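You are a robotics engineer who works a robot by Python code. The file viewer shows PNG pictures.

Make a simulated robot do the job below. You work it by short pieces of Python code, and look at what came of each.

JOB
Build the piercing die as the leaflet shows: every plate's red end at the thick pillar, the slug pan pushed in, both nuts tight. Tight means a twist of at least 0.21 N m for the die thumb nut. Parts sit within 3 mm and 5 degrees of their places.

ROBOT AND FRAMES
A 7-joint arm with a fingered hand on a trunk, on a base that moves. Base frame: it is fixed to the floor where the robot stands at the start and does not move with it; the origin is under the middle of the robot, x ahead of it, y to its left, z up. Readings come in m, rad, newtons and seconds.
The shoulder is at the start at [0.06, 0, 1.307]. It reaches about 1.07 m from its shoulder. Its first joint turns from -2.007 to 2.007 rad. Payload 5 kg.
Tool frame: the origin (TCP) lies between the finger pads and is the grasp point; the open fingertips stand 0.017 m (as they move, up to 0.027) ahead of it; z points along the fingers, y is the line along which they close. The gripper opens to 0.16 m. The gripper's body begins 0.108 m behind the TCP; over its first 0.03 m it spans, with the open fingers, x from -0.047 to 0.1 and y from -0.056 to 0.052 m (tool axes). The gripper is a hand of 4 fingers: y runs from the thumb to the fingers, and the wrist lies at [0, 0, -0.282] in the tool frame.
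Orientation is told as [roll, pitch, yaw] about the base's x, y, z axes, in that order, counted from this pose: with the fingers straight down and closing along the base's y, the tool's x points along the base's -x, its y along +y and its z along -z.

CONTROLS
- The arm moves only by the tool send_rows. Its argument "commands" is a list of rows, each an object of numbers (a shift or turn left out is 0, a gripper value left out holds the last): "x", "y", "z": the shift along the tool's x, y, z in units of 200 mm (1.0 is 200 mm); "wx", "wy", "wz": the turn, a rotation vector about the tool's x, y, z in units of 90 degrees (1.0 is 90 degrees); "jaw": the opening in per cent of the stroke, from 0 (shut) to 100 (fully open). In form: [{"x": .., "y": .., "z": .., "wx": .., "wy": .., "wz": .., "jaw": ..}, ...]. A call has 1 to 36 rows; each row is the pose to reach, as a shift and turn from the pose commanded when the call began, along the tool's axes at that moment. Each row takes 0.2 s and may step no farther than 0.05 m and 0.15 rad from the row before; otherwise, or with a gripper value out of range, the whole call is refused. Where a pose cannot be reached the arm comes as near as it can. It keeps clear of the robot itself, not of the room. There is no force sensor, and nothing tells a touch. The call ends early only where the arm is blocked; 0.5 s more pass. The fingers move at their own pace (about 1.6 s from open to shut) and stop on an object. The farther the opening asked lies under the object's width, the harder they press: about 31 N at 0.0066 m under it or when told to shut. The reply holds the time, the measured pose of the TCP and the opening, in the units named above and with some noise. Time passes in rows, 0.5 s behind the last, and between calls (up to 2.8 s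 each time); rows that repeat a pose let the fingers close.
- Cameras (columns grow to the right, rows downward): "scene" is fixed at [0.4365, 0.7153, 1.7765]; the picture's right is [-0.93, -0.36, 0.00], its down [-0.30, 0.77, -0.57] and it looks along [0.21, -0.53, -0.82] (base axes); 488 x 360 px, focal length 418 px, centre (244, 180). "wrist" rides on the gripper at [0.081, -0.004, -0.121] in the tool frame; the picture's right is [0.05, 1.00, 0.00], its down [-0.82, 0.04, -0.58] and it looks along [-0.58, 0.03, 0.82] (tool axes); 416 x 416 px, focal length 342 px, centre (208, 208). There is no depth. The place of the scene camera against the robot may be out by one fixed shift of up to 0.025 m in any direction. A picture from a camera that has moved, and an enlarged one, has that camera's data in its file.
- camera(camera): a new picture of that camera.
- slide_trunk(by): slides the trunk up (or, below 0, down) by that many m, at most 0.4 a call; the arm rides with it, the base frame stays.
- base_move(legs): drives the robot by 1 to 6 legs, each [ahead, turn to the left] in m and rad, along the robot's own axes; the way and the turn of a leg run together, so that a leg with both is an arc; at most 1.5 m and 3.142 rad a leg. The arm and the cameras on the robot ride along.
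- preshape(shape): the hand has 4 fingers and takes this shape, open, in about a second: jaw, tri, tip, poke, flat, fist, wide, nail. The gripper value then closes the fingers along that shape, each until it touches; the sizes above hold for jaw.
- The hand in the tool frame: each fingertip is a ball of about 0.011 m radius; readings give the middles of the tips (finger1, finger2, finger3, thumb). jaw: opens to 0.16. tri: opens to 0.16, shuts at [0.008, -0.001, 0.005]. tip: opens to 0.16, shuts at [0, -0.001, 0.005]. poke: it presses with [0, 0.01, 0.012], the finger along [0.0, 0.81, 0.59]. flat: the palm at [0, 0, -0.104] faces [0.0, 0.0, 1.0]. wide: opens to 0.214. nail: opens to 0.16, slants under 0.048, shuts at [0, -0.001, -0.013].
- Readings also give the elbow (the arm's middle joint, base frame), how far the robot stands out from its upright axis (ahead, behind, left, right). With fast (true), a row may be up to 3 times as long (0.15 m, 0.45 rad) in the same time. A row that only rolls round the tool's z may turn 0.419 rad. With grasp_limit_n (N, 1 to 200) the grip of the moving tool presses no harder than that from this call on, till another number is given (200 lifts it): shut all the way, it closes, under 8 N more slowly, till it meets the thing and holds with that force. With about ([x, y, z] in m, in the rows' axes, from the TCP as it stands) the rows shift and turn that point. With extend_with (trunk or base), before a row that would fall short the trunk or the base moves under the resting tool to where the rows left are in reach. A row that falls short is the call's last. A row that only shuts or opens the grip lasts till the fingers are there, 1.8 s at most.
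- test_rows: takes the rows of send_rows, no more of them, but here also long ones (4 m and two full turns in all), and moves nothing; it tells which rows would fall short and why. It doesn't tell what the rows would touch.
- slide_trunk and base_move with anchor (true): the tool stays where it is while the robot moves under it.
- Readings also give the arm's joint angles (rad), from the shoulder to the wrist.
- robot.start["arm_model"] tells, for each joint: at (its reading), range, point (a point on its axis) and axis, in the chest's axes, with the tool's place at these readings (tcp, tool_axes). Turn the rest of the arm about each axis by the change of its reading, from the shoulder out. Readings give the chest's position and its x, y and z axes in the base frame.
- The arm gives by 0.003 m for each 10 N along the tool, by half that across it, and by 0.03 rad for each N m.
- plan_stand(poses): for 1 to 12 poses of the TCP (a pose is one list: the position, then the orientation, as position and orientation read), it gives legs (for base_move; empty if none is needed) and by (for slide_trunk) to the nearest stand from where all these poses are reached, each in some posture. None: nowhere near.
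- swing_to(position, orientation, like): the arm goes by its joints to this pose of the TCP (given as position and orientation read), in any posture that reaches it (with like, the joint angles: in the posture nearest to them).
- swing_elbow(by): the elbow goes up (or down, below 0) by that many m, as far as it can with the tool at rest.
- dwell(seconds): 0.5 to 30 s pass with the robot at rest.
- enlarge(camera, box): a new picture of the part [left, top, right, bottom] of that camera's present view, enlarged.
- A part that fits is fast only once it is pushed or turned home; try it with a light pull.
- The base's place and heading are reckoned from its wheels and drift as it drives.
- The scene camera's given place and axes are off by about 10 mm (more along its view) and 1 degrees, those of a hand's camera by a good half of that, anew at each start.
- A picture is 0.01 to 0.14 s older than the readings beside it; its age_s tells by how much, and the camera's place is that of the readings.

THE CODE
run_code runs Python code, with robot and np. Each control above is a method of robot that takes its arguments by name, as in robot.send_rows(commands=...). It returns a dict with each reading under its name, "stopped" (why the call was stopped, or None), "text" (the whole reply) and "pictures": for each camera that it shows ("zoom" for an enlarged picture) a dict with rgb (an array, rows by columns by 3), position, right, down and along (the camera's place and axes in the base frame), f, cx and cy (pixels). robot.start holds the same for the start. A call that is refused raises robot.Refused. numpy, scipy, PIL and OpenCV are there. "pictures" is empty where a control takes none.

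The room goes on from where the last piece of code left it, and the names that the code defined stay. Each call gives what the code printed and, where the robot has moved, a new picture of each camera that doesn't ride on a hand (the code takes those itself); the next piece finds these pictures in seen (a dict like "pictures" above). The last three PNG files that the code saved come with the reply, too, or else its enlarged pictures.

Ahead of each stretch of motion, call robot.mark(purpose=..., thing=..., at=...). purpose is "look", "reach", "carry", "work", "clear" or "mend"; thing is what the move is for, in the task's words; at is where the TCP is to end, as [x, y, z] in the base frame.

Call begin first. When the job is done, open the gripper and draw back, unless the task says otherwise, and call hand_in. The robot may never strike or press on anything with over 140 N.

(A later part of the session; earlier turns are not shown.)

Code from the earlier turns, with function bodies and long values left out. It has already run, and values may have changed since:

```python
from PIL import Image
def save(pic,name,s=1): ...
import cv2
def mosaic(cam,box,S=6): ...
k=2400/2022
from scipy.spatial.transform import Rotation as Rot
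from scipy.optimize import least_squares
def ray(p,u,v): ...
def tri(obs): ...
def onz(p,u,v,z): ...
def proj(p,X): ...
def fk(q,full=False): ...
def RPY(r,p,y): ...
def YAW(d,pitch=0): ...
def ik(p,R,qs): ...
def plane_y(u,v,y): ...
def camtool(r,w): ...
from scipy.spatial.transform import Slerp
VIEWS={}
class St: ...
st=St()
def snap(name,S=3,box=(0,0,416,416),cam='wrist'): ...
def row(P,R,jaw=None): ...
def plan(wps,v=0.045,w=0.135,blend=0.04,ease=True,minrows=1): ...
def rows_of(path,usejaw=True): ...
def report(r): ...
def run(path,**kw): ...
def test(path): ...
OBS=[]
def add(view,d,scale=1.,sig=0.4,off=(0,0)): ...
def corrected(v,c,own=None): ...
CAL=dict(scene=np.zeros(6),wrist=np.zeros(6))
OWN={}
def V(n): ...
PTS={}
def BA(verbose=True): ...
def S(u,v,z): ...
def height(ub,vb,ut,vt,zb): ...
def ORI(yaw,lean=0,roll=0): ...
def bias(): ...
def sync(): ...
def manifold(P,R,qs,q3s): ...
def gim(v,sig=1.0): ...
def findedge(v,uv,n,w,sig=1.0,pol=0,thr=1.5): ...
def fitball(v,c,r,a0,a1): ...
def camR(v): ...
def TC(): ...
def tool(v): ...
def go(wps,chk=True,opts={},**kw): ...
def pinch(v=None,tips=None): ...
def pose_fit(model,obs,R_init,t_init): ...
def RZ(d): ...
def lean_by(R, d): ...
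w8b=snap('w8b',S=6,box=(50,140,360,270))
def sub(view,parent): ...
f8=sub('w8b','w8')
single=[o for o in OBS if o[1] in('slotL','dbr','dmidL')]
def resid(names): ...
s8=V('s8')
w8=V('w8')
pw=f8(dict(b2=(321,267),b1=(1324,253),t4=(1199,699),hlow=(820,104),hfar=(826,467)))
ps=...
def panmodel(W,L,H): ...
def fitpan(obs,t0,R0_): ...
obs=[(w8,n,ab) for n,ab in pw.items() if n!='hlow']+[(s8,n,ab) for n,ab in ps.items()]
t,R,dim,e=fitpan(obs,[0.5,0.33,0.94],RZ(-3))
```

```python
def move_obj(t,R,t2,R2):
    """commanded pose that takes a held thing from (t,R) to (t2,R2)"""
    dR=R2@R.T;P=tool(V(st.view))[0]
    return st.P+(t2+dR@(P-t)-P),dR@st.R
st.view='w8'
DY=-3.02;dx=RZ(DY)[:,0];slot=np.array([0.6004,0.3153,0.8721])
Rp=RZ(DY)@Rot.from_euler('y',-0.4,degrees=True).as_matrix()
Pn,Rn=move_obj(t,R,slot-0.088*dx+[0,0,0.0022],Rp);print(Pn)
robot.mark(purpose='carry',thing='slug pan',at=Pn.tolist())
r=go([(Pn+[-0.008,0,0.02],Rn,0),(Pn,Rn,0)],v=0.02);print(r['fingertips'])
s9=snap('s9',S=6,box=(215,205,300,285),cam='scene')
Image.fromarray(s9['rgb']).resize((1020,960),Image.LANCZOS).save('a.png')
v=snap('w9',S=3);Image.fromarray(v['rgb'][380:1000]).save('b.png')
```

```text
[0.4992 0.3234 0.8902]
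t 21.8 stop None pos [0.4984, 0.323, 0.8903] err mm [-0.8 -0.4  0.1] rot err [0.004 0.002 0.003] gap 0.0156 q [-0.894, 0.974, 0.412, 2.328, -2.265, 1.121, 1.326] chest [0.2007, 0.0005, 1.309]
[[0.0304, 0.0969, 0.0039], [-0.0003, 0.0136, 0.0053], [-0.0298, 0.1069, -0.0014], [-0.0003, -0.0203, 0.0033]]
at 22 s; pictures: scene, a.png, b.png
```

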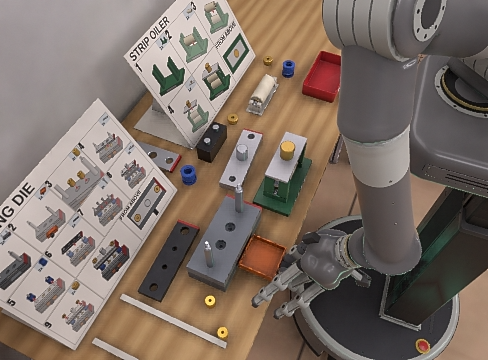

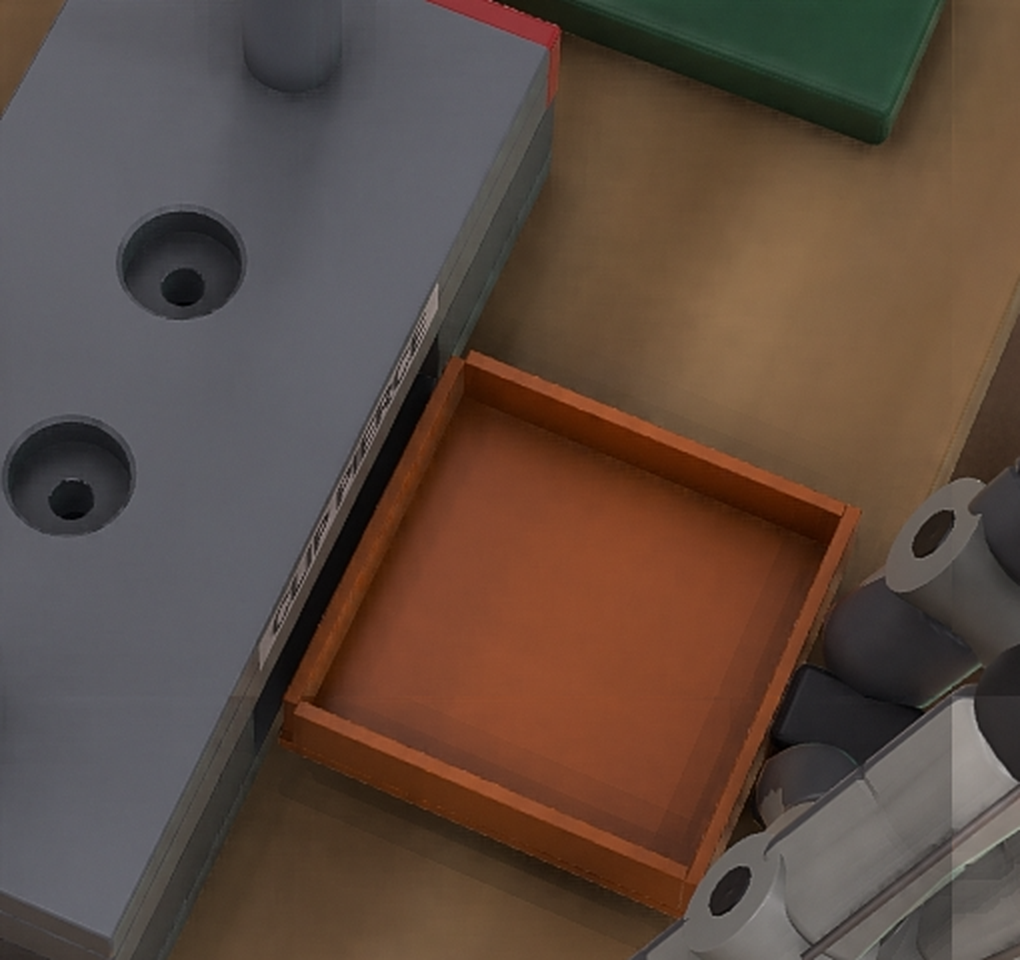

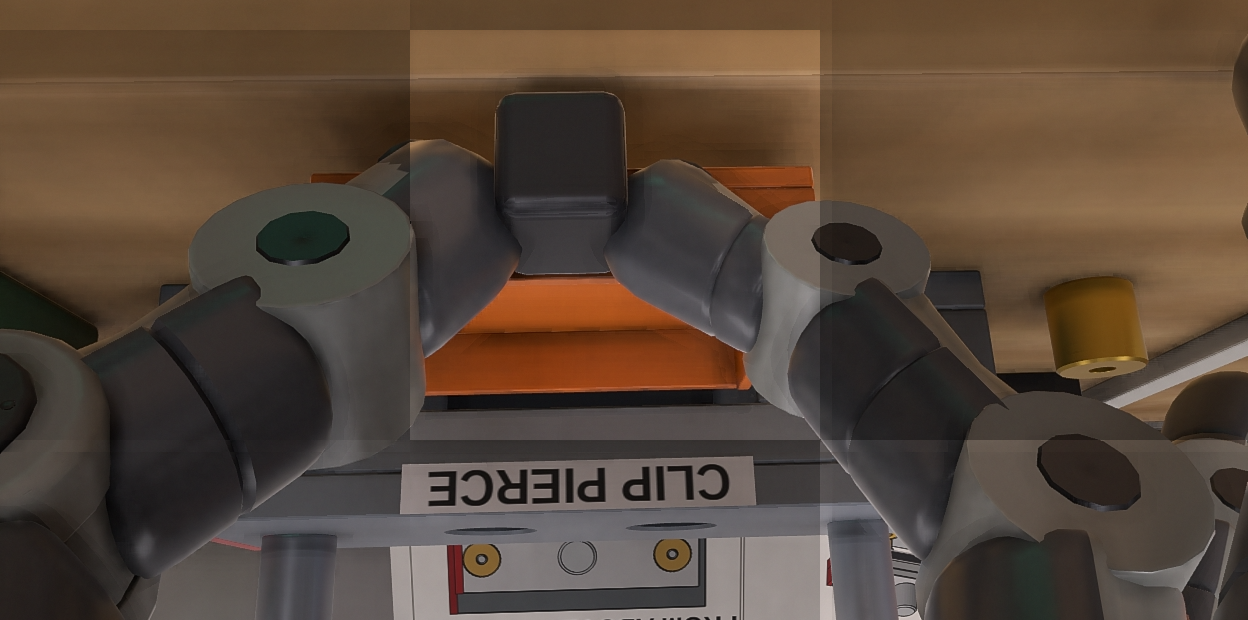

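```python
add('w9',dict(dbf=(980,271),bt1=(1101,369),dbr=(161,286),slotTR=(759,402)),1,0.3,(0,380))
OBS+= [o for o in single if o[1]=='dbr']
add('s9',dict(slotTR=(254,702)),.5,0.3)
BA(False);resid(['dbf','dbr','bt1','slotR','slotTR','dmidR']);print(OWN['w9'])
w9=V('w9');s9=V('s9')
pw={n:(u,v+380) for n,(u,v) in dict(b2=(311,174),b1=(813,167),t4=(749,389),hfar=(565,274)).items()}
ps={n:(u/2,v/2) for n,(u,v) in dict(t2=(860,511),t3=(474,351),t4=(295,704),b4=(279,740),bk4=(284,699),bk3=(451,356)).items()}
t,R,dim,e=fitpan([(w9,n,ab) for n,ab in pw.items()]+[(s9,n,ab) for n,ab in ps.items()],[0.51,0.32,0.875],RZ(-3))
print(t,Rot.from_matrix(R).as_euler('xyz',degrees=True),dim,e.round(1))
a,b=PTS['dbr'],PTS['dbf'];DY=np.degrees(np.arctan2(-(b-a)[0],(b-a)[1]));dx=RZ(DY)[:,0];slot=(a+b)/2;slot[2]=PTS['slotR'][2]
print(DY,slot,'nose in slot frame',RZ(DY).T@(t+R@[dim[1],0,0]-slot),'tail',RZ(DY).T@(t-slot))
```

```text
dbf [0.6052 0.4147 0.8621] [('w8', [0.0, -0.0]), ('s8', [-0.0, -0.1]), ('w9', [-0.0, 0.0])]
dbr [0.5954 0.2152 0.8618] [('w9', [0.0, 0.0]), ('w8', [-0.0, -0.0])]
bt1 [0.6253 0.4487 0.8832] [('w8', [-0.0, -0.0]), ('s8', [-0.0, -0.2]), ('w9', [0.1, -0.0])]
slotR [0.6026 0.357  0.8719] [('w8', [-0.1, 0.0]), ('s8', [-0.0, 0.3])]
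slotTR [0.602  0.3574 0.8935] [('w9', [-0.1, 0.0]), ('s9', [-0.0, 0.4])]
dmidR [0.6052 0.4144 0.8941] [('w8', [-0.0, 0.0]), ('s8', [0.0, 0.1])]
[-0.0001  0.0002  0.0005  0.0002 -0.0004  0.0006]
[0.5127 0.3191 0.8729] [-0.0266 -0.286  -3.2502] [0.0803 0.0832 0.0185] [ 0.  -0.1 -0.1  0.1 -0.   0.   0.1 -0.   0.3 -0.2 -0.3 -0.1  0.   0.4  0.1  0.2 -0.  -0.   0.1 -0.3 -0.1  0.  -0.1]
-2.8034471654435476 [0.6003 0.3149 0.8719] nose in slot frame [-0.0045 -0.0008  0.0014] tail [-0.0877 -0.0002  0.001 ]
at 22 s; pictures: none, as the robot has not moved
```

```python
robot.mark(purpose='work',thing='slug pan',at=(st.P+0.088*dx).tolist())
P0=st.P.copy()
r=go([(P0+0.004*dx+[0,0.0006,0.0006],RZ(0.3)@st.R,0),(P0+0.060*dx+[0,0.0004,0.0003],None,0)],v=0.010,blend=0.002);print(r['fingertips'])
s=snap('s10',S=6,box=(205,215,290,310),cam='scene');save(s,'a.png',1.6)
v=snap('w10',S=2);Image.fromarray(v['rgb'][250:700]).save('b.png')
```

```text
t 23.8 stop None pos [0.5585, 0.32, 0.89] err mm [-0.7 -0.8 -0.5] rot err [ 0.004  0.002 -0.001] gap 0.0156 q [-0.796, 0.953, 0.351, 2.285, -2.313, 1.028, 1.271] chest [0.2008, 0.0003, 1.309]
[[0.0302, 0.0954, 0.0039], [-0.0003, 0.0136, 0.0053], [-0.0298, 0.1069, -0.0014], [-0.0003, -0.0203, 0.0033]]
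at 24 s; pictures: scene, a.png, b.png
```

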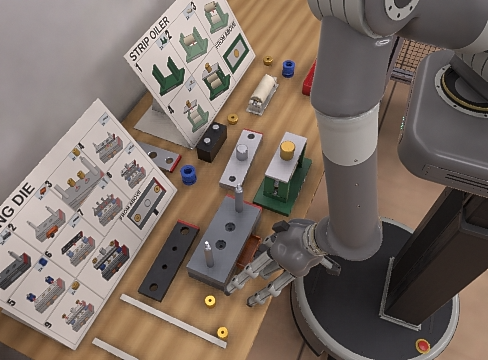

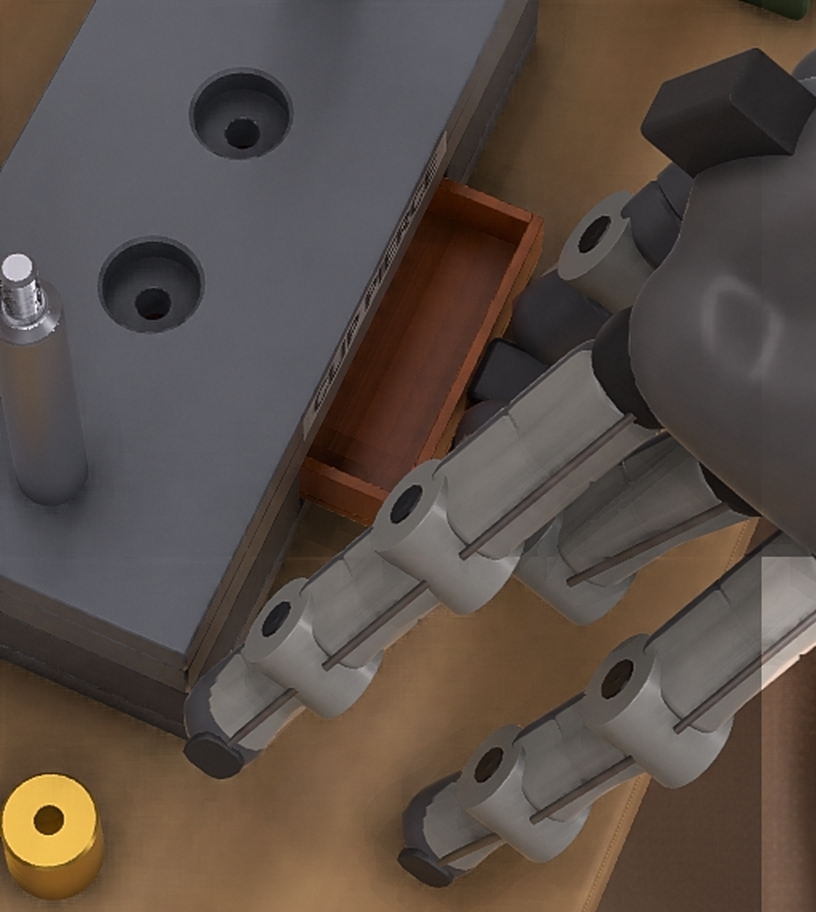

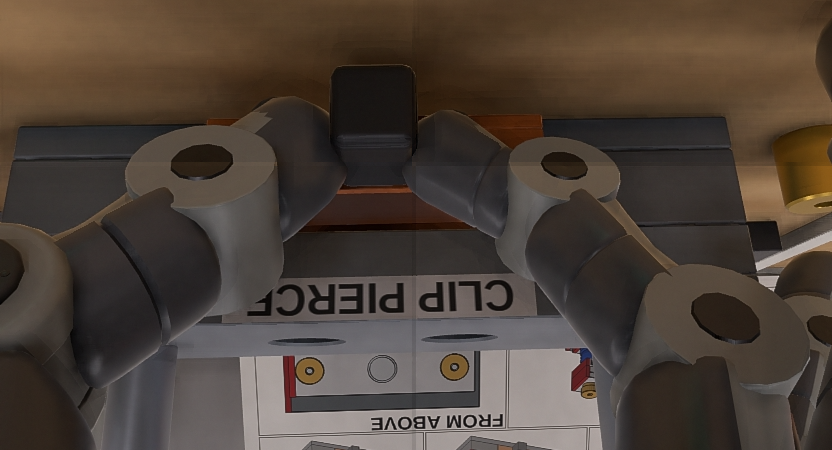

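```python
r=run([(st.P,st.R,14.)]);print(r['fingertips'])
def tips_world():
    r=st.r;R=RPY(*r['orientation']);return np.array(r['position'])+np.array(r['fingertips'])@R.T
print(tips_world())
```

```text
t 24.9 stop None pos [0.5587, 0.3203, 0.8901] err mm [-0.5 -0.5 -0.4] rot err [ 0.004 -0.002 -0.001] gap 0.0216 q [-0.798, 0.955, 0.349, 2.283, -2.314, 1.031, 1.271] chest [0.2006, 0.0002, 1.309]
[[0.0299, 0.0963, 0.0042], [0.0001, 0.017, 0.0051], [-0.0298, 0.1069, -0.0014], [0.0002, -0.0232, 0.0031]]
[[0.5443 0.4191 0.8752]
 [0.5629 0.3372 0.8868]
 [0.5909 0.4238 0.9141]
 [0.5584 0.2972 0.8861]]
at 25 s; pictures: scene
```

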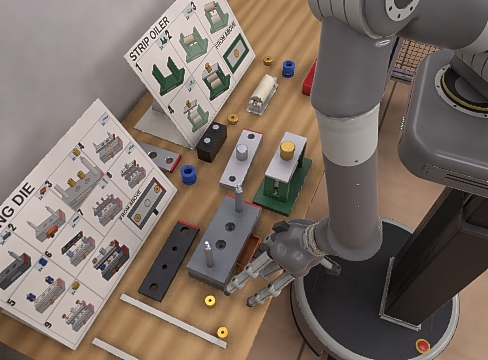

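```python
Rr=Rot.from_rotvec(dx*np.radians(7)).as_matrix()
c=st.P+st.R@np.array([0,-0.003,0.004])
P1=c+Rr@(st.P-c)+[0,0,0.001]
r=go([(P1+0.005*dx,Rr@st.R,15),(P1+0.029*dx,None,15)],v=0.007,w=0.07,blend=0.003);print(tips_world())
s=snap('s11',S=6,box=(195,195,290,310),cam='scene');save(s,'a.png',1.4)
v=snap('w11',S=3);Image.fromarray(v['rgb'][330:1000]).save('b.png')
```

```text
t 26.6 stop None pos [0.5861, 0.3206, 0.8929] err mm [-2.   1.6  1.1] rot err [ 0.001  0.    -0.002] gap 0.0217 q [-0.703, 0.948, 0.333, 2.321, -2.546, 1.028, 1.433] chest [0.2003, 0.0003, 1.309]
[[0.5718 0.4205 0.8897]
 [0.5899 0.3389 0.892 ]
 [0.6183 0.4205 0.9291]
 [0.5858 0.2982 0.8862]]
at 27 s; pictures: scene, a.png, b.png
```

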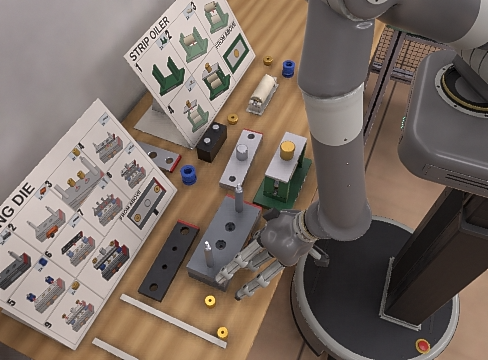

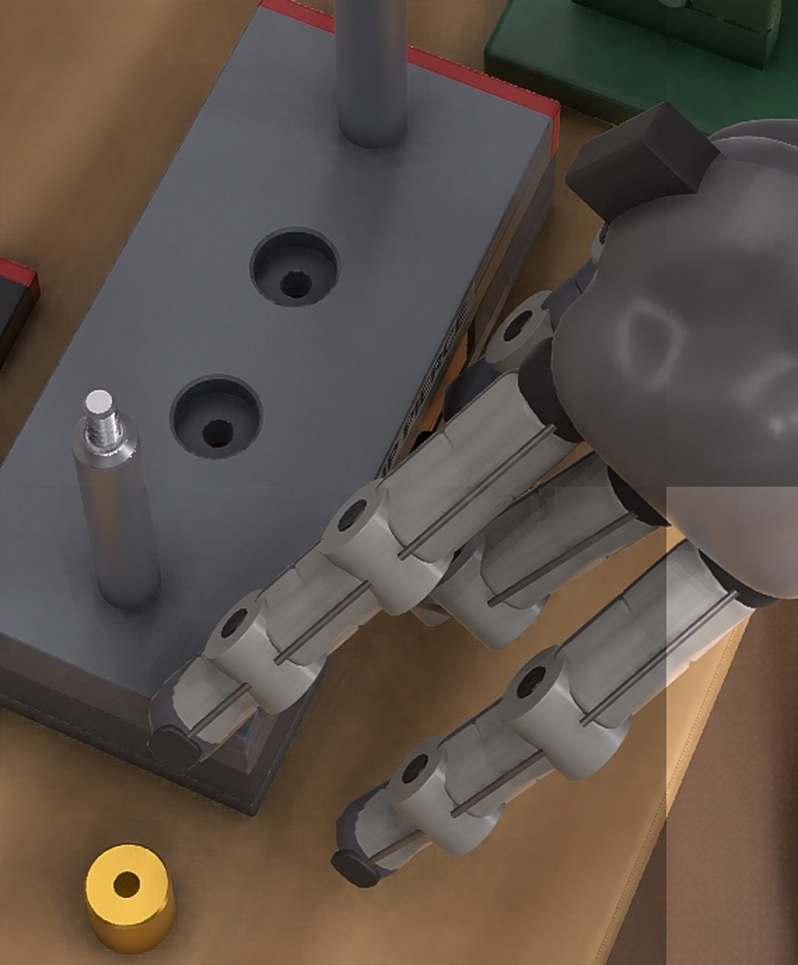

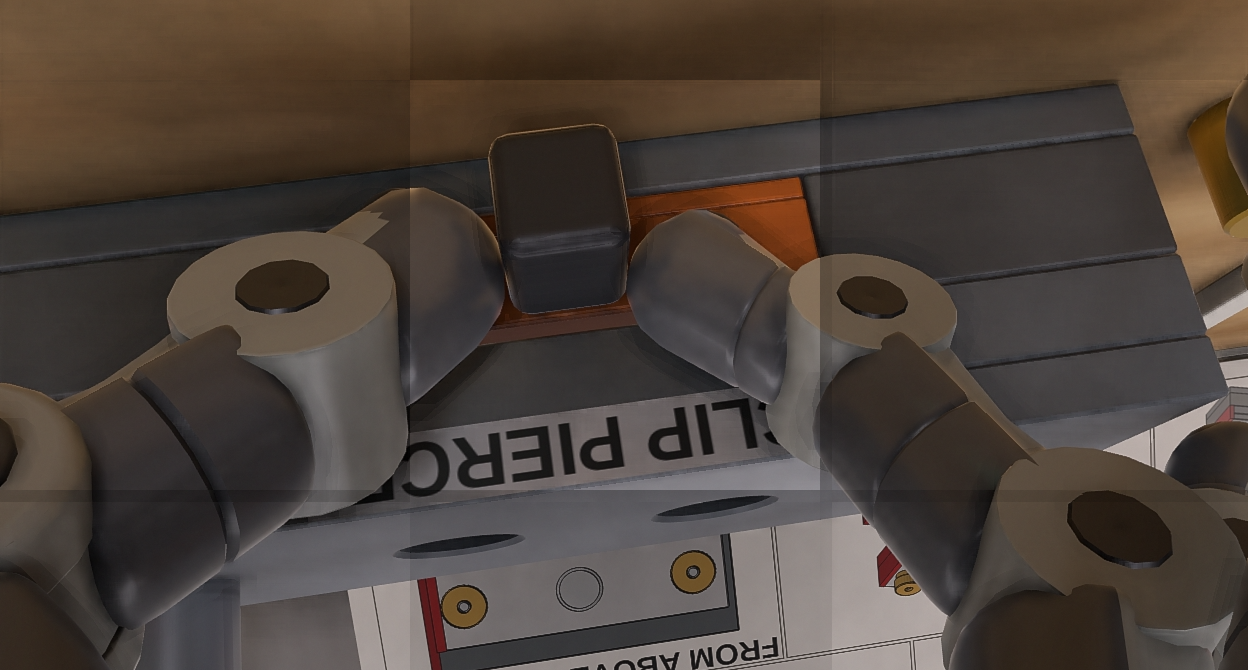

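```python
add('w11',dict(dbf=(1118,84),dmidR=(1175,252),slotR=(812,172)),1,0.3,(0,330))
OBS.pop()
BA(False);resid(['dbf','dmidR']);print(OWN['w11'])
w11=V('w11')
for n,(u,v),z in(('b1',(801,177),0.8719),('floorline',(720,183),0.8719),('hlow',(548,128),0.8735),('hnear',(566,243),0.8904)):
    print(n,RZ(DY).T@(onz(w11,u,v+330,z)-slot))
def shift(a,b,c,h=30):
    """shift of the patch round world point c between two scene pictures"""
    A,B=V(a),V(b);out=[]
    for v in(A,B):
        u=proj(v,c);out.append(cv2.getRectSubPix(cv2.cvtColor(v['rgb'],cv2.COLOR_RGB2GRAY).astype(np.float32),(2*h,2*h),(float(u[0]),float(u[1]))))
    return np.round(cv2.phaseCorrelate(out[0],out[1],cv2.createHanningWindow((2*h,2*h),cv2.CV_32F))[0],2)
print(shift('s8','s11',PTS['stud2'],20),shift('s8','s11',PTS['redf'],20),shift('s8','s11',PTS['bt1']))
```

```text
dbf [0.6056 0.4147 0.8621] [('w8', [0.1, 0.1]), ('s8', [0.0, -0.1]), ('w9', [0.0, 0.1]), ('w11', [-0.1, -0.1])]
dmidR [0.6062 0.4144 0.8936] [('w8', [-0.2, -0.2]), ('s8', [-0.1, 0.1]), ('w11', [0.1, 0.1])]
[-0.0008  0.0001  0.     -0.0002  0.0002  0.0003]
b1 [0.0009 0.042  0.    ]
floorline [-0.0007  0.0282  0.    ]
hlow [-0.0279  0.0011  0.0016]
hnear [-0.0272  0.0014  0.0185]
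[ 0.05 -0.23] [-0.58 -0.73] [0.04 0.  ]
at 27 s; pictures: none, as the robot has not moved
```

```python
dy=RZ(DY)[:,1]
Ph=st.P.copy()
r=run([(Ph-0.001*dx-0.0015*dy,st.R,10.),(Ph-0.001*dx-0.0015*dy,st.R,0.),(Ph+0.001*dx-0.0015*dy,st.R,0.),(Ph+0.003*dx-0.0015*dy,st.R,0.)],grasp_limit_n=3);print(tips_world())
s=snap('s12',S=6,box=(195,195,275,310),cam='scene')
print(shift('s8','s12',PTS['stud2'],20),shift('s8','s12',PTS['redf'],20))
v=snap('w12',S=3,box=(0,110,416,335));save(v,'b.png')
```

```text
t 27.9 stop None pos [0.5849, 0.3193, 0.8922] err mm [-6.1  2.   0.4] rot err [-0.001  0.007 -0.007] gap 0.0196 q [-0.696, 0.946, 0.333, 2.321, -2.546, 1.021, 1.433] chest [0.1998, 0.0013, 1.3085]
[[0.5676 0.4331 0.8977]
 [0.5896 0.3375 0.89  ]
 [0.6161 0.4267 0.9326]
 [0.5847 0.298  0.886 ]]
[ 0.01 -0.2 ] [-0.42 -0.84]
at 28 s; pictures: scene, b.png
```

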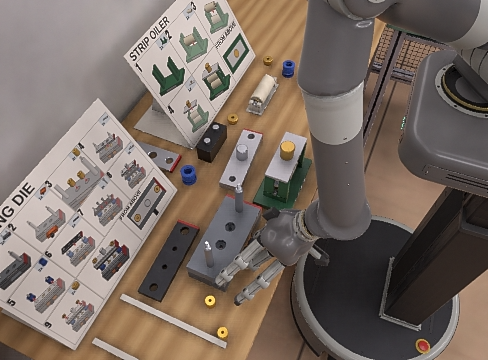

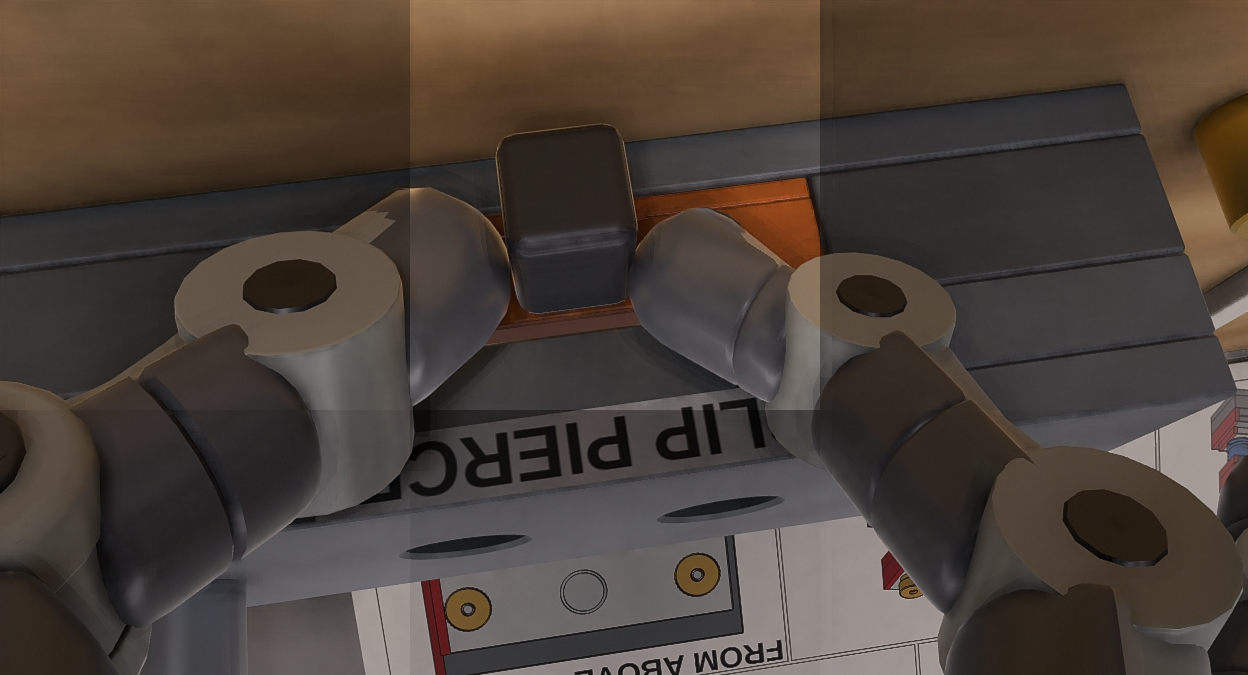

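```python
r=run([(Ph-0.001*dx-0.001*dy,st.R,0.),(Ph-0.0055*dx-0.001*dy,st.R,0.)]);print(tips_world())
v=snap('w13',S=3,box=(0,110,416,335));save(v,'b.png')
```

```text
t 28.8 stop None pos [0.5831, 0.3179, 0.8922] err mm [ 0.5 -0.3  0.4] rot err [ 0.001  0.    -0.005] gap 0.0176 q [-0.709, 0.953, 0.337, 2.328, -2.55, 1.044, 1.438] chest [0.1997, -0.0004, 1.3088]
[[0.5656 0.4316 0.8979]
 [0.5884 0.3346 0.8903]
 [0.6141 0.4198 0.9324]
 [0.5834 0.2969 0.8861]]
at 29 s; pictures: scene, b.png
```

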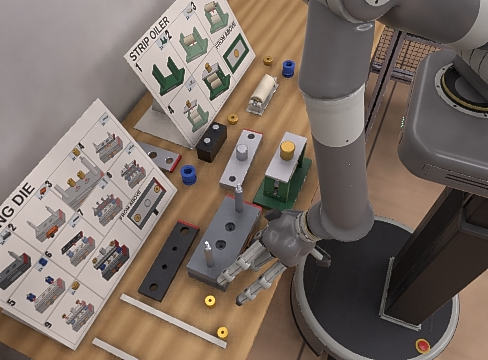

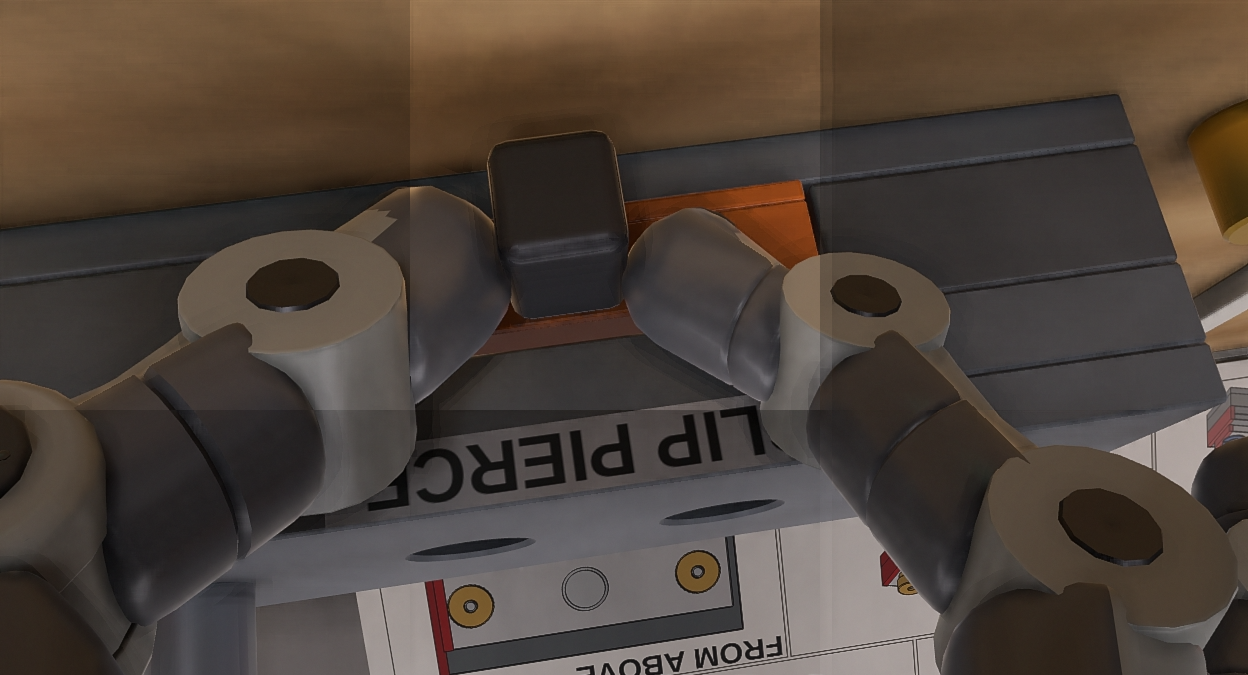

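```python
s2=V('s2');P2,R2=tool(V('w2'))
def ontoolx(v,u,w,P,R,x):
    o,d=ray(v,u,w);o=R.T@(o-P);d=R.T@d;return o+d*(x-o[0])/d[0]
for n,(u,v,x) in dict(thMCP=(216,332,-.014),thIP=(273,453,-.014),thtip=(311,506,0),f2DIP=(608,550,-.012),f2tip=(541,568,0),f3PIP=(705,497,-.042),f3DIP=(779,617,-.042),f3tip=(836,668,-.03),f3base=(600,290,-.03),thbase=(345,165,0)).items(): print(n,ontoolx(s2,u/1.5,v/1.5,P2,R2,x))
w2=V('w2')
for n,(u,v,x) in dict(thIP=(148,491,.014),f2DIP=(790,511,.012),f2PIP=(978,711,.012)).items(): print(n,ontoolx(w2,u/.8,v/.8,P2,R2,x))
P8,R8=tool(V('w8'))
for n,(u,v,x) in dict(thIP=(242,494,.014),thMCP=(-18,625,.014),f2DIP=(676,498,.012),f2PIP=(871,681,.012)).items(): print(n,ontoolx(V('w8'),u/.8,v/.8,P8,R8,x))
T=0.862
def S(u,v,z): return onz(V('s0'),u*k,v*k,z)
for n,(u,v,h) in dict(bt2=(1125,1680,.0215),sprB=(950,861,.037),blk1=(934,1165,.013),blk2=(775,1451,.013),blkc1=(695,1472,.013),blkc3=(1009,1150,.013),
 g1=(856,811,.01),g2=(771,782,.01),gc1=(918,785,.01),gc2=(870,868,.01),shank=(1223,750,.05),pu1=(1090,642,.06),pu2=(1047,710,.06),
 leafBR=(897,961,0),leafBL=(379,1773,0),leaf2BL=(975,755,0),leaf2foot=(676,647,0),oil1=(1460,1097,0),oil2=(1277,1027,0),strip1=(1140,1762,0),strip2=(607,1507,0),strip3=(466,1732,0),pk1=(1163,1146,.0555),pk2=(1116,1237,.0555)).items(): print(n,S(u,v,T+h))
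print(height(1067,826,1066,768,T),height(1447,1027,1455,922,T+.012))
for a,b in(((497,494),(381,892)),((624,285),(196,906))): print('leaflet top',tri([(V('s0'),a[0]*k,a[1]*k),(V('w7'),b[0]/.8,b[1]/.8)]))
resid(['nutA','nutB','sprA','tophole','top2','blk1','leafBR'])
```

```text
thMCP [-0.014  -0.0665 -0.0552]
thIP [-0.014  -0.0455 -0.021 ]
thtip [ 0.     -0.0351  0.0047]
f2DIP [-0.012   0.0515 -0.0169]
f2tip [0.     0.0332 0.0047]
f3PIP [-0.042   0.0755 -0.0652]
f3DIP [-0.042   0.1026 -0.0344]
f3tip [-0.03    0.1205 -0.0132]
f3base [-0.03    0.0352 -0.1087]
thbase [ 0.     -0.0415 -0.1051]
thIP [ 0.014  -0.0455 -0.0219]
f2DIP [ 0.012   0.0499 -0.017 ]
f2PIP [ 0.012   0.0604 -0.0557]
thIP [ 0.014  -0.0323 -0.0216]
thMCP [ 0.014  -0.055  -0.0496]
f2DIP [ 0.012   0.0325 -0.0149]
f2PIP [ 0.012   0.0493 -0.0516]
bt2 [0.5757 0.5001 0.8835]
sprB [0.8066 0.1706 0.899 ]
blk1 [0.7491 0.3159 0.875 ]
blk2 [0.7535 0.4642 0.875 ]
blkc1 [0.781  0.4846 0.875 ]
blkc3 [0.7198 0.2963 0.875 ]
g1 [0.8771 0.1428 0.872 ]
g2 [0.9274 0.1417 0.872 ]
gc1 [0.8543 0.1158 0.872 ]
gc2 [0.8539 0.1729 0.872 ]
shank [0.7015 0.0662 0.912 ]
pu1 [0.7891 0.0316 0.922 ]
pu2 [0.7915 0.0814 0.922 ]
leafBR [0.8202 0.2136 0.862 ]
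leafBL [0.8431 0.6355 0.862 ]
leaf2BL [0.8391 0.0801 0.862 ]
leaf2foot [1.027  0.0702 0.862 ]
oil1 [0.5328 0.1867 0.862 ]
oil2 [0.6287 0.1814 0.862 ]
strip1 [0.5608 0.5227 0.862 ]
strip2 [0.8134 0.5086 0.862 ]
strip3 [0.8193 0.6096 0.862 ]
pk1 [0.6439 0.2889 0.9175]
pk2 [0.6463 0.3373 0.9175]
(array([0.7741, 0.1058, 0.862 ]), array([0.7717, 0.1045, 0.9109])) (array([0.5494, 0.1587, 0.874 ]), array([0.5533, 0.1594, 0.9645]))
leaflet top (array([0.9678, 0.2075, 1.1269]), [0.0007, 0.0007])
leaflet top (array([0.9858, 0.0735, 1.1272]), [0.0001, 0.0001])
nutA [ 0.7649 -0.3245  0.8774] [('s0', [0.1, -0.0]), ('w0', [-0.0, -0.1]), ('w1', [0.1, 0.2])]
nutB [ 0.7753 -0.0527  0.8797] [('s0', [0.1, -0.1]), ('w0', [0.2, -0.0]), ('w1', [0.5, 0.4]), ('w7', [-0.2, -0.3])]
sprA [ 0.6894 -0.2999  0.898 ] [('s0', [0.2, 0.1]), ('w0', [0.0, 0.0]), ('w1', [-0.0, 0.1])]
tophole [ 0.7018 -0.0029  0.8833] [('s0', [0.0, -0.0]), ('w0', [-0.1, 0.2]), ('w1', [0.1, 0.0]), ('w7', [0.2, -0.1])]
top2 [0.6976 0.1438 0.8827] [('s0', [0.1, -0.0]), ('w2', [0.1, 0.1]), ('w3', [-0.1, -0.1]), ('w4', [0.0, -0.1]), ('w8', [0.0, 0.1])]
blk1 [0.7495 0.3153 0.8736] [('s0', [0.0, -0.0]), ('w2', [-0.0, 0.1]), ('w3', [0.0, -0.1])]
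leafBR [ 0.8125 -0.3374  0.8637] [('s0', [-0.5, -0.2]), ('w0', [0.0, 0.0]), ('w1', [-0.0, -0.6])]
at 29 s; pictures: none, as the robot has not moved
```

```python
def seg(a,b,n): return np.linspace(np.array(a,float),np.array(b,float),n)
def hand_pts(gap,shape='tip',idle=(0.096,0.126)):
    """spheres (x,y,z,r) in the tool frame, with labels"""
    out=[];lab=[]
    def chain(x,js,r,name,hw):
        for a,b in zip(js[:-1],js[1:]):
            for p in seg(a,b,5): out.append([x,p[0],p[1],r]);lab.append(name)
        for j in js[1:3]:
            for s in(-hw,hw): out.append([x+s,j[0],j[1],r*0.9]);lab.append(name+'k')
    yf=gap/2+0.0095;yt=gap/2+0.0125
    F=[(0.035,-0.109),(np.interp(yf,[.005,.0136,.0337,.09],[.044,.0493,.0604,.078]),np.interp(yf,[.0136,.0337,.09],[-.0516,-.0557,-.06])),(np.interp(yf,[.005,.0136,.0337,.09],[.025,.0325,.0505,.09]),-.017),(yf,.006)]
    TH=[(-.0415,-.105),(-np.interp(yt,[.012,.0203,.0371,.093],[.051,.056,.0665,.085]),-.054),(-np.interp(yt,[.012,.0203,.0371,.093],[.026,.0323,.0455,.092]),-.0215),(-yt,.0042)]
    chain(0,F,.0115,'f2',.005);chain(0,TH,.0135,'th',.005)
    for x,nm in((.03,'f1'),(-.03,'f3')):
        if shape=='jaw' or (shape=='tri' and nm=='f1'): chain(x,F,.0115,nm,.005)
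        else:
            for y in idle:
                L=0.13;b=np.array([.035,-.109]);d=np.array([y-.035,np.sqrt(L*L-(y-.035)**2)])/L
                chain(x,[b,b+.06*d,b+.101*d,b+L*d],.0115,nm,.005)
    for x in(-.038,0,.038):
        for y in(-.045,-.022,0,.022,.043):
            for z in(-.12,-.138,-.155): out.append([x,y,z,.012]);lab.append('palm')
    for x in(.06,.075,.09):
        for y in(-.018,.01):
            for z in(-.118,-.135): out.append([x,y,z,.01]);lab.append('cam')
    for z in(-.19,-.22,-.25): out.append([0,0,z,.048]);lab.append('neck')
    out.append([0,0,-.282,.062]);lab.append('wrist')
    return np.array(out),lab
def sd_box(c,h,R=np.eye(3)):
    c=np.array(c,float);h=np.array(h,float)
    def f(P):
        q=abs((P-c)@R)-h;return np.linalg.norm(np.maximum(q,0),axis=1)+np.minimum(q.max(1),0)
    return f
def sd_cyl(x,y,z0,z1,r):
    def f(P):
        q=np.stack([np.hypot(P[:,0]-x,P[:,1]-y)-r,abs(P[:,2]-(z0+z1)/2)-(z1-z0)/2],1);return np.linalg.norm(np.maximum(q,0),axis=1)+np.minimum(q.max(1),0)
    return f
def board(b0,b1,t0):
    b0,b1,t0=map(np.array,(b0,b1,t0));u=(b1-b0);v=t0-b0;lu=np.linalg.norm(u);u=u/lu;v=v-u*(v@u);lv=np.linalg.norm(v);v=v/lv
    return sd_box(b0+u*lu/2+v*lv/2,[lu/2,lv/2,.002],np.stack([u,v,np.cross(u,v)],1))
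OB=dict(table=sd_box([.80,0,.762],[.31,1,.1],RZ(-3)),die=sd_box([.6454,.3126,.89],[.045,.101,.0275],RZ(-2.8)),
 pil1=sd_cyl(.6411,.2387,.9,1.002,.009),stud1=sd_cyl(.6411,.2387,.9,1.0195,.004),pil2=sd_cyl(.6497,.3859,.9,1.002,.008),stud2=sd_cyl(.6497,.3859,.9,1.0195,.004),
 handle=sd_box([.587,.3156,.881],[.014,.009,.009],RZ(-2.8)),bt1=sd_cyl(.6253,.4487,T,.8835,.011),bt2=sd_cyl(.5757,.5001,T,.8835,.011),
 black=sd_box([.7513,.39,.8685],[.029,.098,.0065],RZ(-1.7)),strip=sd_box([.687,.5157,.866],[.127,.007,.004],RZ(-3.1)),
 oiler=sd_box([.578,.098,.915],[.03,.075,.052],RZ(-3)),oilbase=sd_box([.577,.098,.868],[.049,.087,.007],RZ(-3)),oilknob=sd_cyl(.578,.098,.96,1.0,.017),
 top=sd_box([.6997,.0705,.8725],[.029,.098,.011],RZ(1.6)),shank=sd_cyl(.6997,.0705,.88,.914,.014),block=sd_box([.7903,.0565,.8865],[.018,.049,.0245],RZ(-2.8)),
 pu1=sd_cyl(.789,.0316,.9,.923,.008),pu2=sd_cyl(.7915,.0814,.9,.923,.008),sprB=sd_cyl(.8066,.1706,T,.899,.018),sprA=sd_cyl(.6894,-.2999,T,.899,.018),
 nutA=sd_cyl(.7649,-.3245,T,.879,.013),nutB=sd_cyl(.7753,-.0527,T,.879,.013),roller=sd_box([.727,-.172,.885],[.024,.071,.025],RZ(-3)),tray=sd_box([.575,-.308,.88],[.058,.085,.02],RZ(-3)),
 grey=sd_box([.953,.1425,.867],[.099,.029,.005],RZ(-1)),
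 leafD=board([.8202,.2136,T],[.8431,.6355,T],[.9678,.2075,1.127]),leafO=board([.8391,.0801,T],[.8135,-.338,T],[.9858,.0735,1.127]))
def clear(path,shape='tip',skip=(),lim=0.012,extra=None,gap=None,start=True,idle=(0.096,0.126)):
    path=([(st.P,st.R,st.jaw)] if start else [])+list(path);best={}
    if len(path)==1: path=path*2
    for i,(a,b) in enumerate(zip(path[:-1],path[1:])):
        sl=Slerp([0,1],Rot.from_matrix([a[1],b[1]]))
        for s in(0,.25,.5,.75,1):
            P=a[0]+s*(b[0]-a[0]);R=sl(s).as_matrix();H,lab=hand_pts(gap if gap is not None else 0.0016*(a[2]+s*(b[2]-a[2])),shape,idle)
            if extra is not None: H=np.r_[H,extra];lab=lab+['held']*len(extra)
            Wp=P+H[:,:3]@R.T
            for n,f in OB.items():
                if n in skip: continue
                d=f(Wp)-H[:,3];j=d.argmin()
                if d[j]<best.get(n,(lim,))[0]: best[n]=(round(float(d[j]),4),lab[j],i+s)
    print('clearance:',best)
Rb=ORI(-75,5,3.5)
def at_pinch(c,R): return np.array(c)-R@np.array([0,-0.002,0.0043])
Pb=at_pinch([.6253,.4487,T+0.018],Rb)
wps=[(Ph-0.03*dx+[0,0,0.025],st.R,22),([.555,.44,.955],ORI(-25,22,5),22),(Pb+[0,0,0.04],Rb,22)]
pth=plan(wps,v=0.04);clear(pth,skip=['handle']);clear([(Pb+[0,0,0.04],Rb,22),(Pb,Rb,22)],start=False);test(pth+[(Pb,Rb,22)])
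print('back edge',S(750,458,T),S(612,622,T),'strut',S(769,553,T+.003),S(840,570,T+.003))
```

```text
clearance: {'table': (0.0108, 'th', 0), 'die': (-0.0087, 'f3', 0)}
clearance: {'bt1': (0.0036, 'th', 1), 'black': (0.0006, 'f3', 1), 'strip': (0.001, 'f1', 1), 'table': (0.0029, 'th', 1)}
every row is in reach
fingertips at the last pose, as now bent (base frame): [[0.725, 0.508, 0.893], [0.643, 0.453, 0.88], [0.74, 0.45, 0.898], [0.606, 0.443, 0.88]]
back edge [ 1.0596 -0.0766  0.862 ] [1.0697 0.0668 0.862 ] strut [ 1.0105 -0.0095  0.865 ] [ 0.9664 -0.0123  0.865 ]
at 29 s; pictures: scene
```

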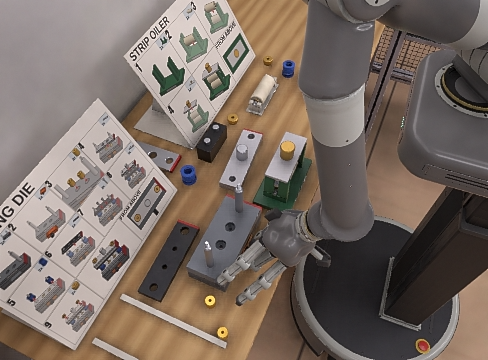

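```python
robot.mark(purpose='work',thing='slug pan',at=(Ph-0.001*dx).tolist())
Pp=Ph-0.0005*dx-0.001*dy
r=run([(Pp,st.R,0.),(Pp,st.R,15.)])
robot.mark(purpose='reach',thing='die button',at=Pb.tolist())
wps=[(Ph-0.03*dx+[0,0,0.025],st.R,22),([.555,.44,.955],ORI(-25,22,5),22),(Pb+[0,0,0.04],Rb,22)]
r=go(wps,v=0.04,opts=dict(grasp_limit_n=12));print(r['fingertips'])
s=snap('s14',S=6,box=(205,205,285,290),cam='scene');save(s,'a.png',1.4)
v=snap('w14',S=3);save(v,'b.png',0.8)
```

```text
t 30.1 stop None pos [0.5863, 0.3184, 0.8902] err mm [-1.3  0.4 -1.6] rot err [ 0.001  0.    -0.002] gap 0.0239 q [-0.702, 0.951, 0.333, 2.321, -2.55, 1.031, 1.433] chest [0.1993, -0.0002, 1.3088]
t 33.1 stop None pos [0.6277, 0.4506, 0.925] err mm [0.8 1.1 0.6] rot err [ 0.002  0.003 -0.004] gap 0.0347 q [-0.483, 1.045, 0.628, 1.635, -1.21, 0.953, 1.087] chest [0.1996, -0.0002, 1.3088]
[[0.03, 0.1216, -0.0119], [0.0008, 0.0275, 0.0074], [-0.0297, 0.123, -0.0154], [0.0006, -0.03, 0.0041]]
at 33 s; pictures: scene, a.png, b.png
```

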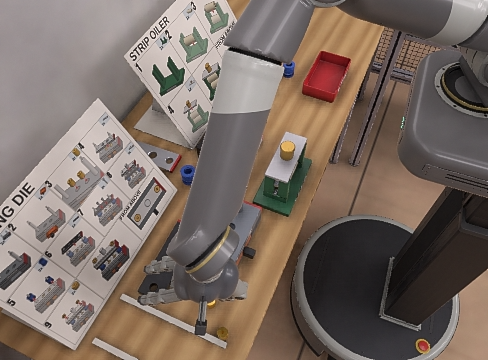

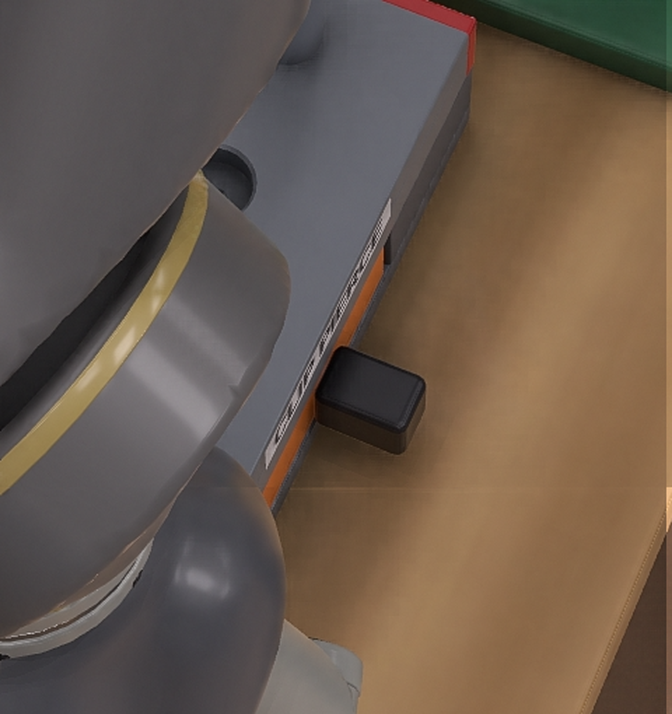

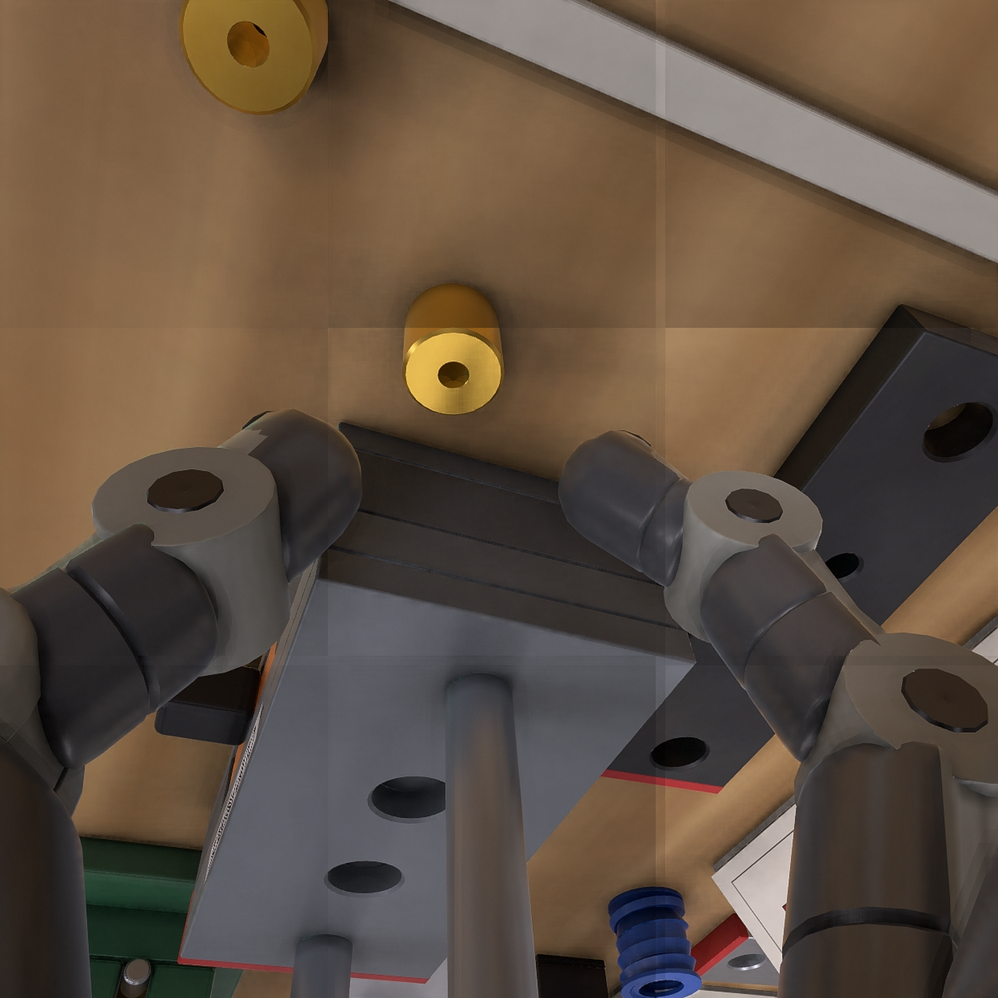

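```python
def circ(c,r,a,R=np.eye(3)): return np.array(c)+r*np.stack([np.cos(a),np.sin(a),0*a],1)@R.T
def circ_edges(v,c,r,w,arc=None,pol=0,R=np.eye(3),n=72,thr=1.5,sig=1.0):
    """arc: range of directions in the picture (deg, 0 right, 90 down)"""
    a=np.linspace(0,2*np.pi,n,endpoint=False);uv=proj(v,circ(c,r,a,R));t=proj(v,circ(c,r,a+1e-3,R))-uv;t/=np.linalg.norm(t,axis=1)[:,None]
    nn=np.stack([t[:,1],-t[:,0]],1);cc=proj(v,c);nn*=np.sign(((uv-cc)*nn).sum(1))[:,None]
    e,ok=findedge(v,uv,nn,w,pol=pol,thr=thr,sig=sig)
    if arc is not None:
        ang=np.degrees(np.arctan2(*(uv-cc).T[::-1]));m=np.zeros(n,bool)
        for a0,a1 in(arc if isinstance(arc,list) else [arc]): m|=((ang-a0)%360)<=(a1-a0)
        ok&=m
    return e[ok]
def fitcircle(v,c,r,arc=None,pol=0,ws=(10,5,3),fixr=False,R=np.eye(3),show=None,**kw):
    """circle in the level plane through c (or, with fixr, free in depth)"""
    c=np.array(c,float);nz=R[:,2]
    for w in ws:
        e=circ_edges(v,c,r,w,arc,pol,R,**kw)
        D=v['along']+np.outer((e[:,0]-v['cx'])/v['f'],v['right'])+np.outer((e[:,1]-v['cy'])/v['f'],v['down'])
        def f(x):
            cc=c+R@np.array([x[0],x[1],x[2] if fixr else 0]);X=v['position']+D*(((cc-v['position'])@nz)/(D@nz))[:,None]
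            return (np.linalg.norm(X-cc,axis=1)-(r if fixr else r+x[2]))*1000
        s=least_squares(f,np.zeros(3),loss='cauchy',f_scale=0.08,x_scale=1e-3)
        c=c+R@np.array([s.x[0],s.x[1],s.x[2] if fixr else 0]);r=r if fixr else r+s.x[2]
    if show is not None: show.append((v,c,r,e,R))
    return c,round(float(r),5),round(float(np.median(abs(s.fun))),3),len(e)
def sheet(items,name='a.png',size=320,per=4):
    ims=[]
    for v,c,r,e,R in items:
        uv=proj(v,circ(c,r,np.linspace(0,6.283,60),R));m=uv.mean(0);h=max(np.ptp(uv,axis=0))*0.8+4;sc=size/(2*h)
        M=np.array([[sc,0,-sc*(m[0]-h-.5)],[0,sc,-sc*(m[1]-h-.5)]]);im=cv2.warpAffine(v['rgb'],M,(size,size),flags=cv2.INTER_CUBIC)
        im=(255*(im/255.)**0.7).astype(np.uint8)
        for p in uv[::2]: cv2.circle(im,tuple(((p-m+h)*sc).round().astype(int).tolist()),1,(255,0,0),-1)
        for p in e: im[tuple(((p-m+h)*sc).round().astype(int).clip(0,size-1)[::-1])]=(0,255,0)
        ims.append(im)
    while len(ims)%per and len(ims)>per: ims.append(ims[0]*0)
    Image.fromarray(np.vstack([np.hstack(ims[i:i+per]) for i in range(0,len(ims),per)])).save(name)
add('w14',dict(bt1=(453.5,374),bt2=(248,43),dbf=(339,424),dtf=(325,581),dtb=(693,663),pk1=(365,877),blk2=(958,430),blk1=(679,752),blkc2=(920,333),redf=(178,961),leafDBR=(712,857),g1=(745,962)),1/.8,0.4)
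add('s8',dict(dtf=(399,974),dtb=(59,826),pk1=(451,466)),1/1.5,0.25)
add('s0',dict(bt2=(1125,1680),blk2=(775,1451),leafDBR=(897,961),g1=(856,811)),k,0.25)
BA(False);print(CAL,OWN['w14']);resid(['bt1','bt2','dbf','dtf','dtb','pk1','blk2','blk1','blkc2','redf','leafDBR','g1','stud1','stud2'])
w14=V('w14');sh=[]
print('button top',fitcircle(w14,PTS['bt1'],.0107,arc=(20,160),show=sh),'hole',fitcircle(w14,PTS['bt1'],.0033,show=sh))
print('button foot',fitcircle(w14,[*PTS['bt1'][:2],T],.011,arc=(200,340),show=sh))
print('pocket',fitcircle(w14,PTS['pk1'],.0123,ws=(4,2),show=sh))
sheet(sh);print(tool(w14)[0],st.P)
```

```text
{'scene': array([-0.0085, -0.0116,  0.0371, -0.0033,  0.0025,  0.0035]), 'wrist': array([ 0.0041, -0.0037,  0.    , -0.0048,  0.0126, -0.0042])} [ 0.0001  0.0004  0.0001 -0.0004  0.0003  0.0002]
bt1 [0.6245 0.4483 0.8824] [('w8', [0.1, -0.1]), ('s8', [0.2, -0.1]), ('w9', [0.1, -0.2]), ('w14', [0.2, 0.6])]
bt2 [0.5747 0.4999 0.8848] [('w14', [0.0, -0.0]), ('s0', [0.0, -0.0])]
dbf [0.6047 0.4142 0.8615] [('w8', [0.1, 0.2]), ('s8', [0.2, -0.1]), ('w9', [-0.1, 0.2]), ('w11', [-0.1, -0.1]), ('w14', [-0.0, -0.6])]
dtf [0.6065 0.4151 0.9172] [('w14', [-0.1, -0.1]), ('s8', [-0.7, -0.2])]
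dtb [0.693  0.4103 0.9176] [('w14', [0.0, -0.0]), ('s8', [0.1, -0.0])]
pk1 [0.643  0.2886 0.9164] [('w14', [0.1, 0.0]), ('s8', [0.1, 0.0])]
blk2 [0.753  0.4634 0.873 ] [('w14', [0.0, -0.0]), ('s0', [0.0, -0.0])]
blk1 [0.7484 0.3154 0.8743] [('s0', [0.0, -0.1]), ('w2', [-0.0, 0.1]), ('w3', [0.0, -0.1]), ('w14', [0.0, -0.0])]
blkc2 [0.7244 0.4843 0.8743] [('w8', [0.0, 0.0]), ('s0', [-0.2, -0.1]), ('w14', [-0.1, -0.0])]
redf [0.5939 0.2156 0.9167] [('w8', [0.1, -0.1]), ('s8', [0.0, -0.2]), ('w14', [-0.0, 0.1])]
leafDBR [0.8235 0.2109 0.8555] [('w14', [-0.3, 0.0]), ('s0', [-0.6, 0.0])]
g1 [0.8742 0.1441 0.8745] [('w14', [0.2, -0.0]), ('s0', [0.3, -0.0])]
stud1 [0.6409 0.2385 1.0188] [('w8', [0.0, -0.0]), ('s8', [0.0, -0.0])]
stud2 [0.6496 0.3858 1.018 ] [('w8', [-0.0, 0.0]), ('s8', [-0.0, 0.0])]
button top (array([0.6245, 0.4484, 0.8824]), 0.01028, 0.01, 27) hole (array([0.6245, 0.4484, 0.8824]), 0.00331, 0.018, 72)
button foot (array([0.6244, 0.4487, 0.862 ]), 0.01099, 0.01, 27)
pocket (array([0.643 , 0.2885, 0.9164]), 0.01116, 0.044, 72)
[0.626  0.4487 0.9245] [0.6269 0.4495 0.9244]
at 33 s; pictures: a.png
```

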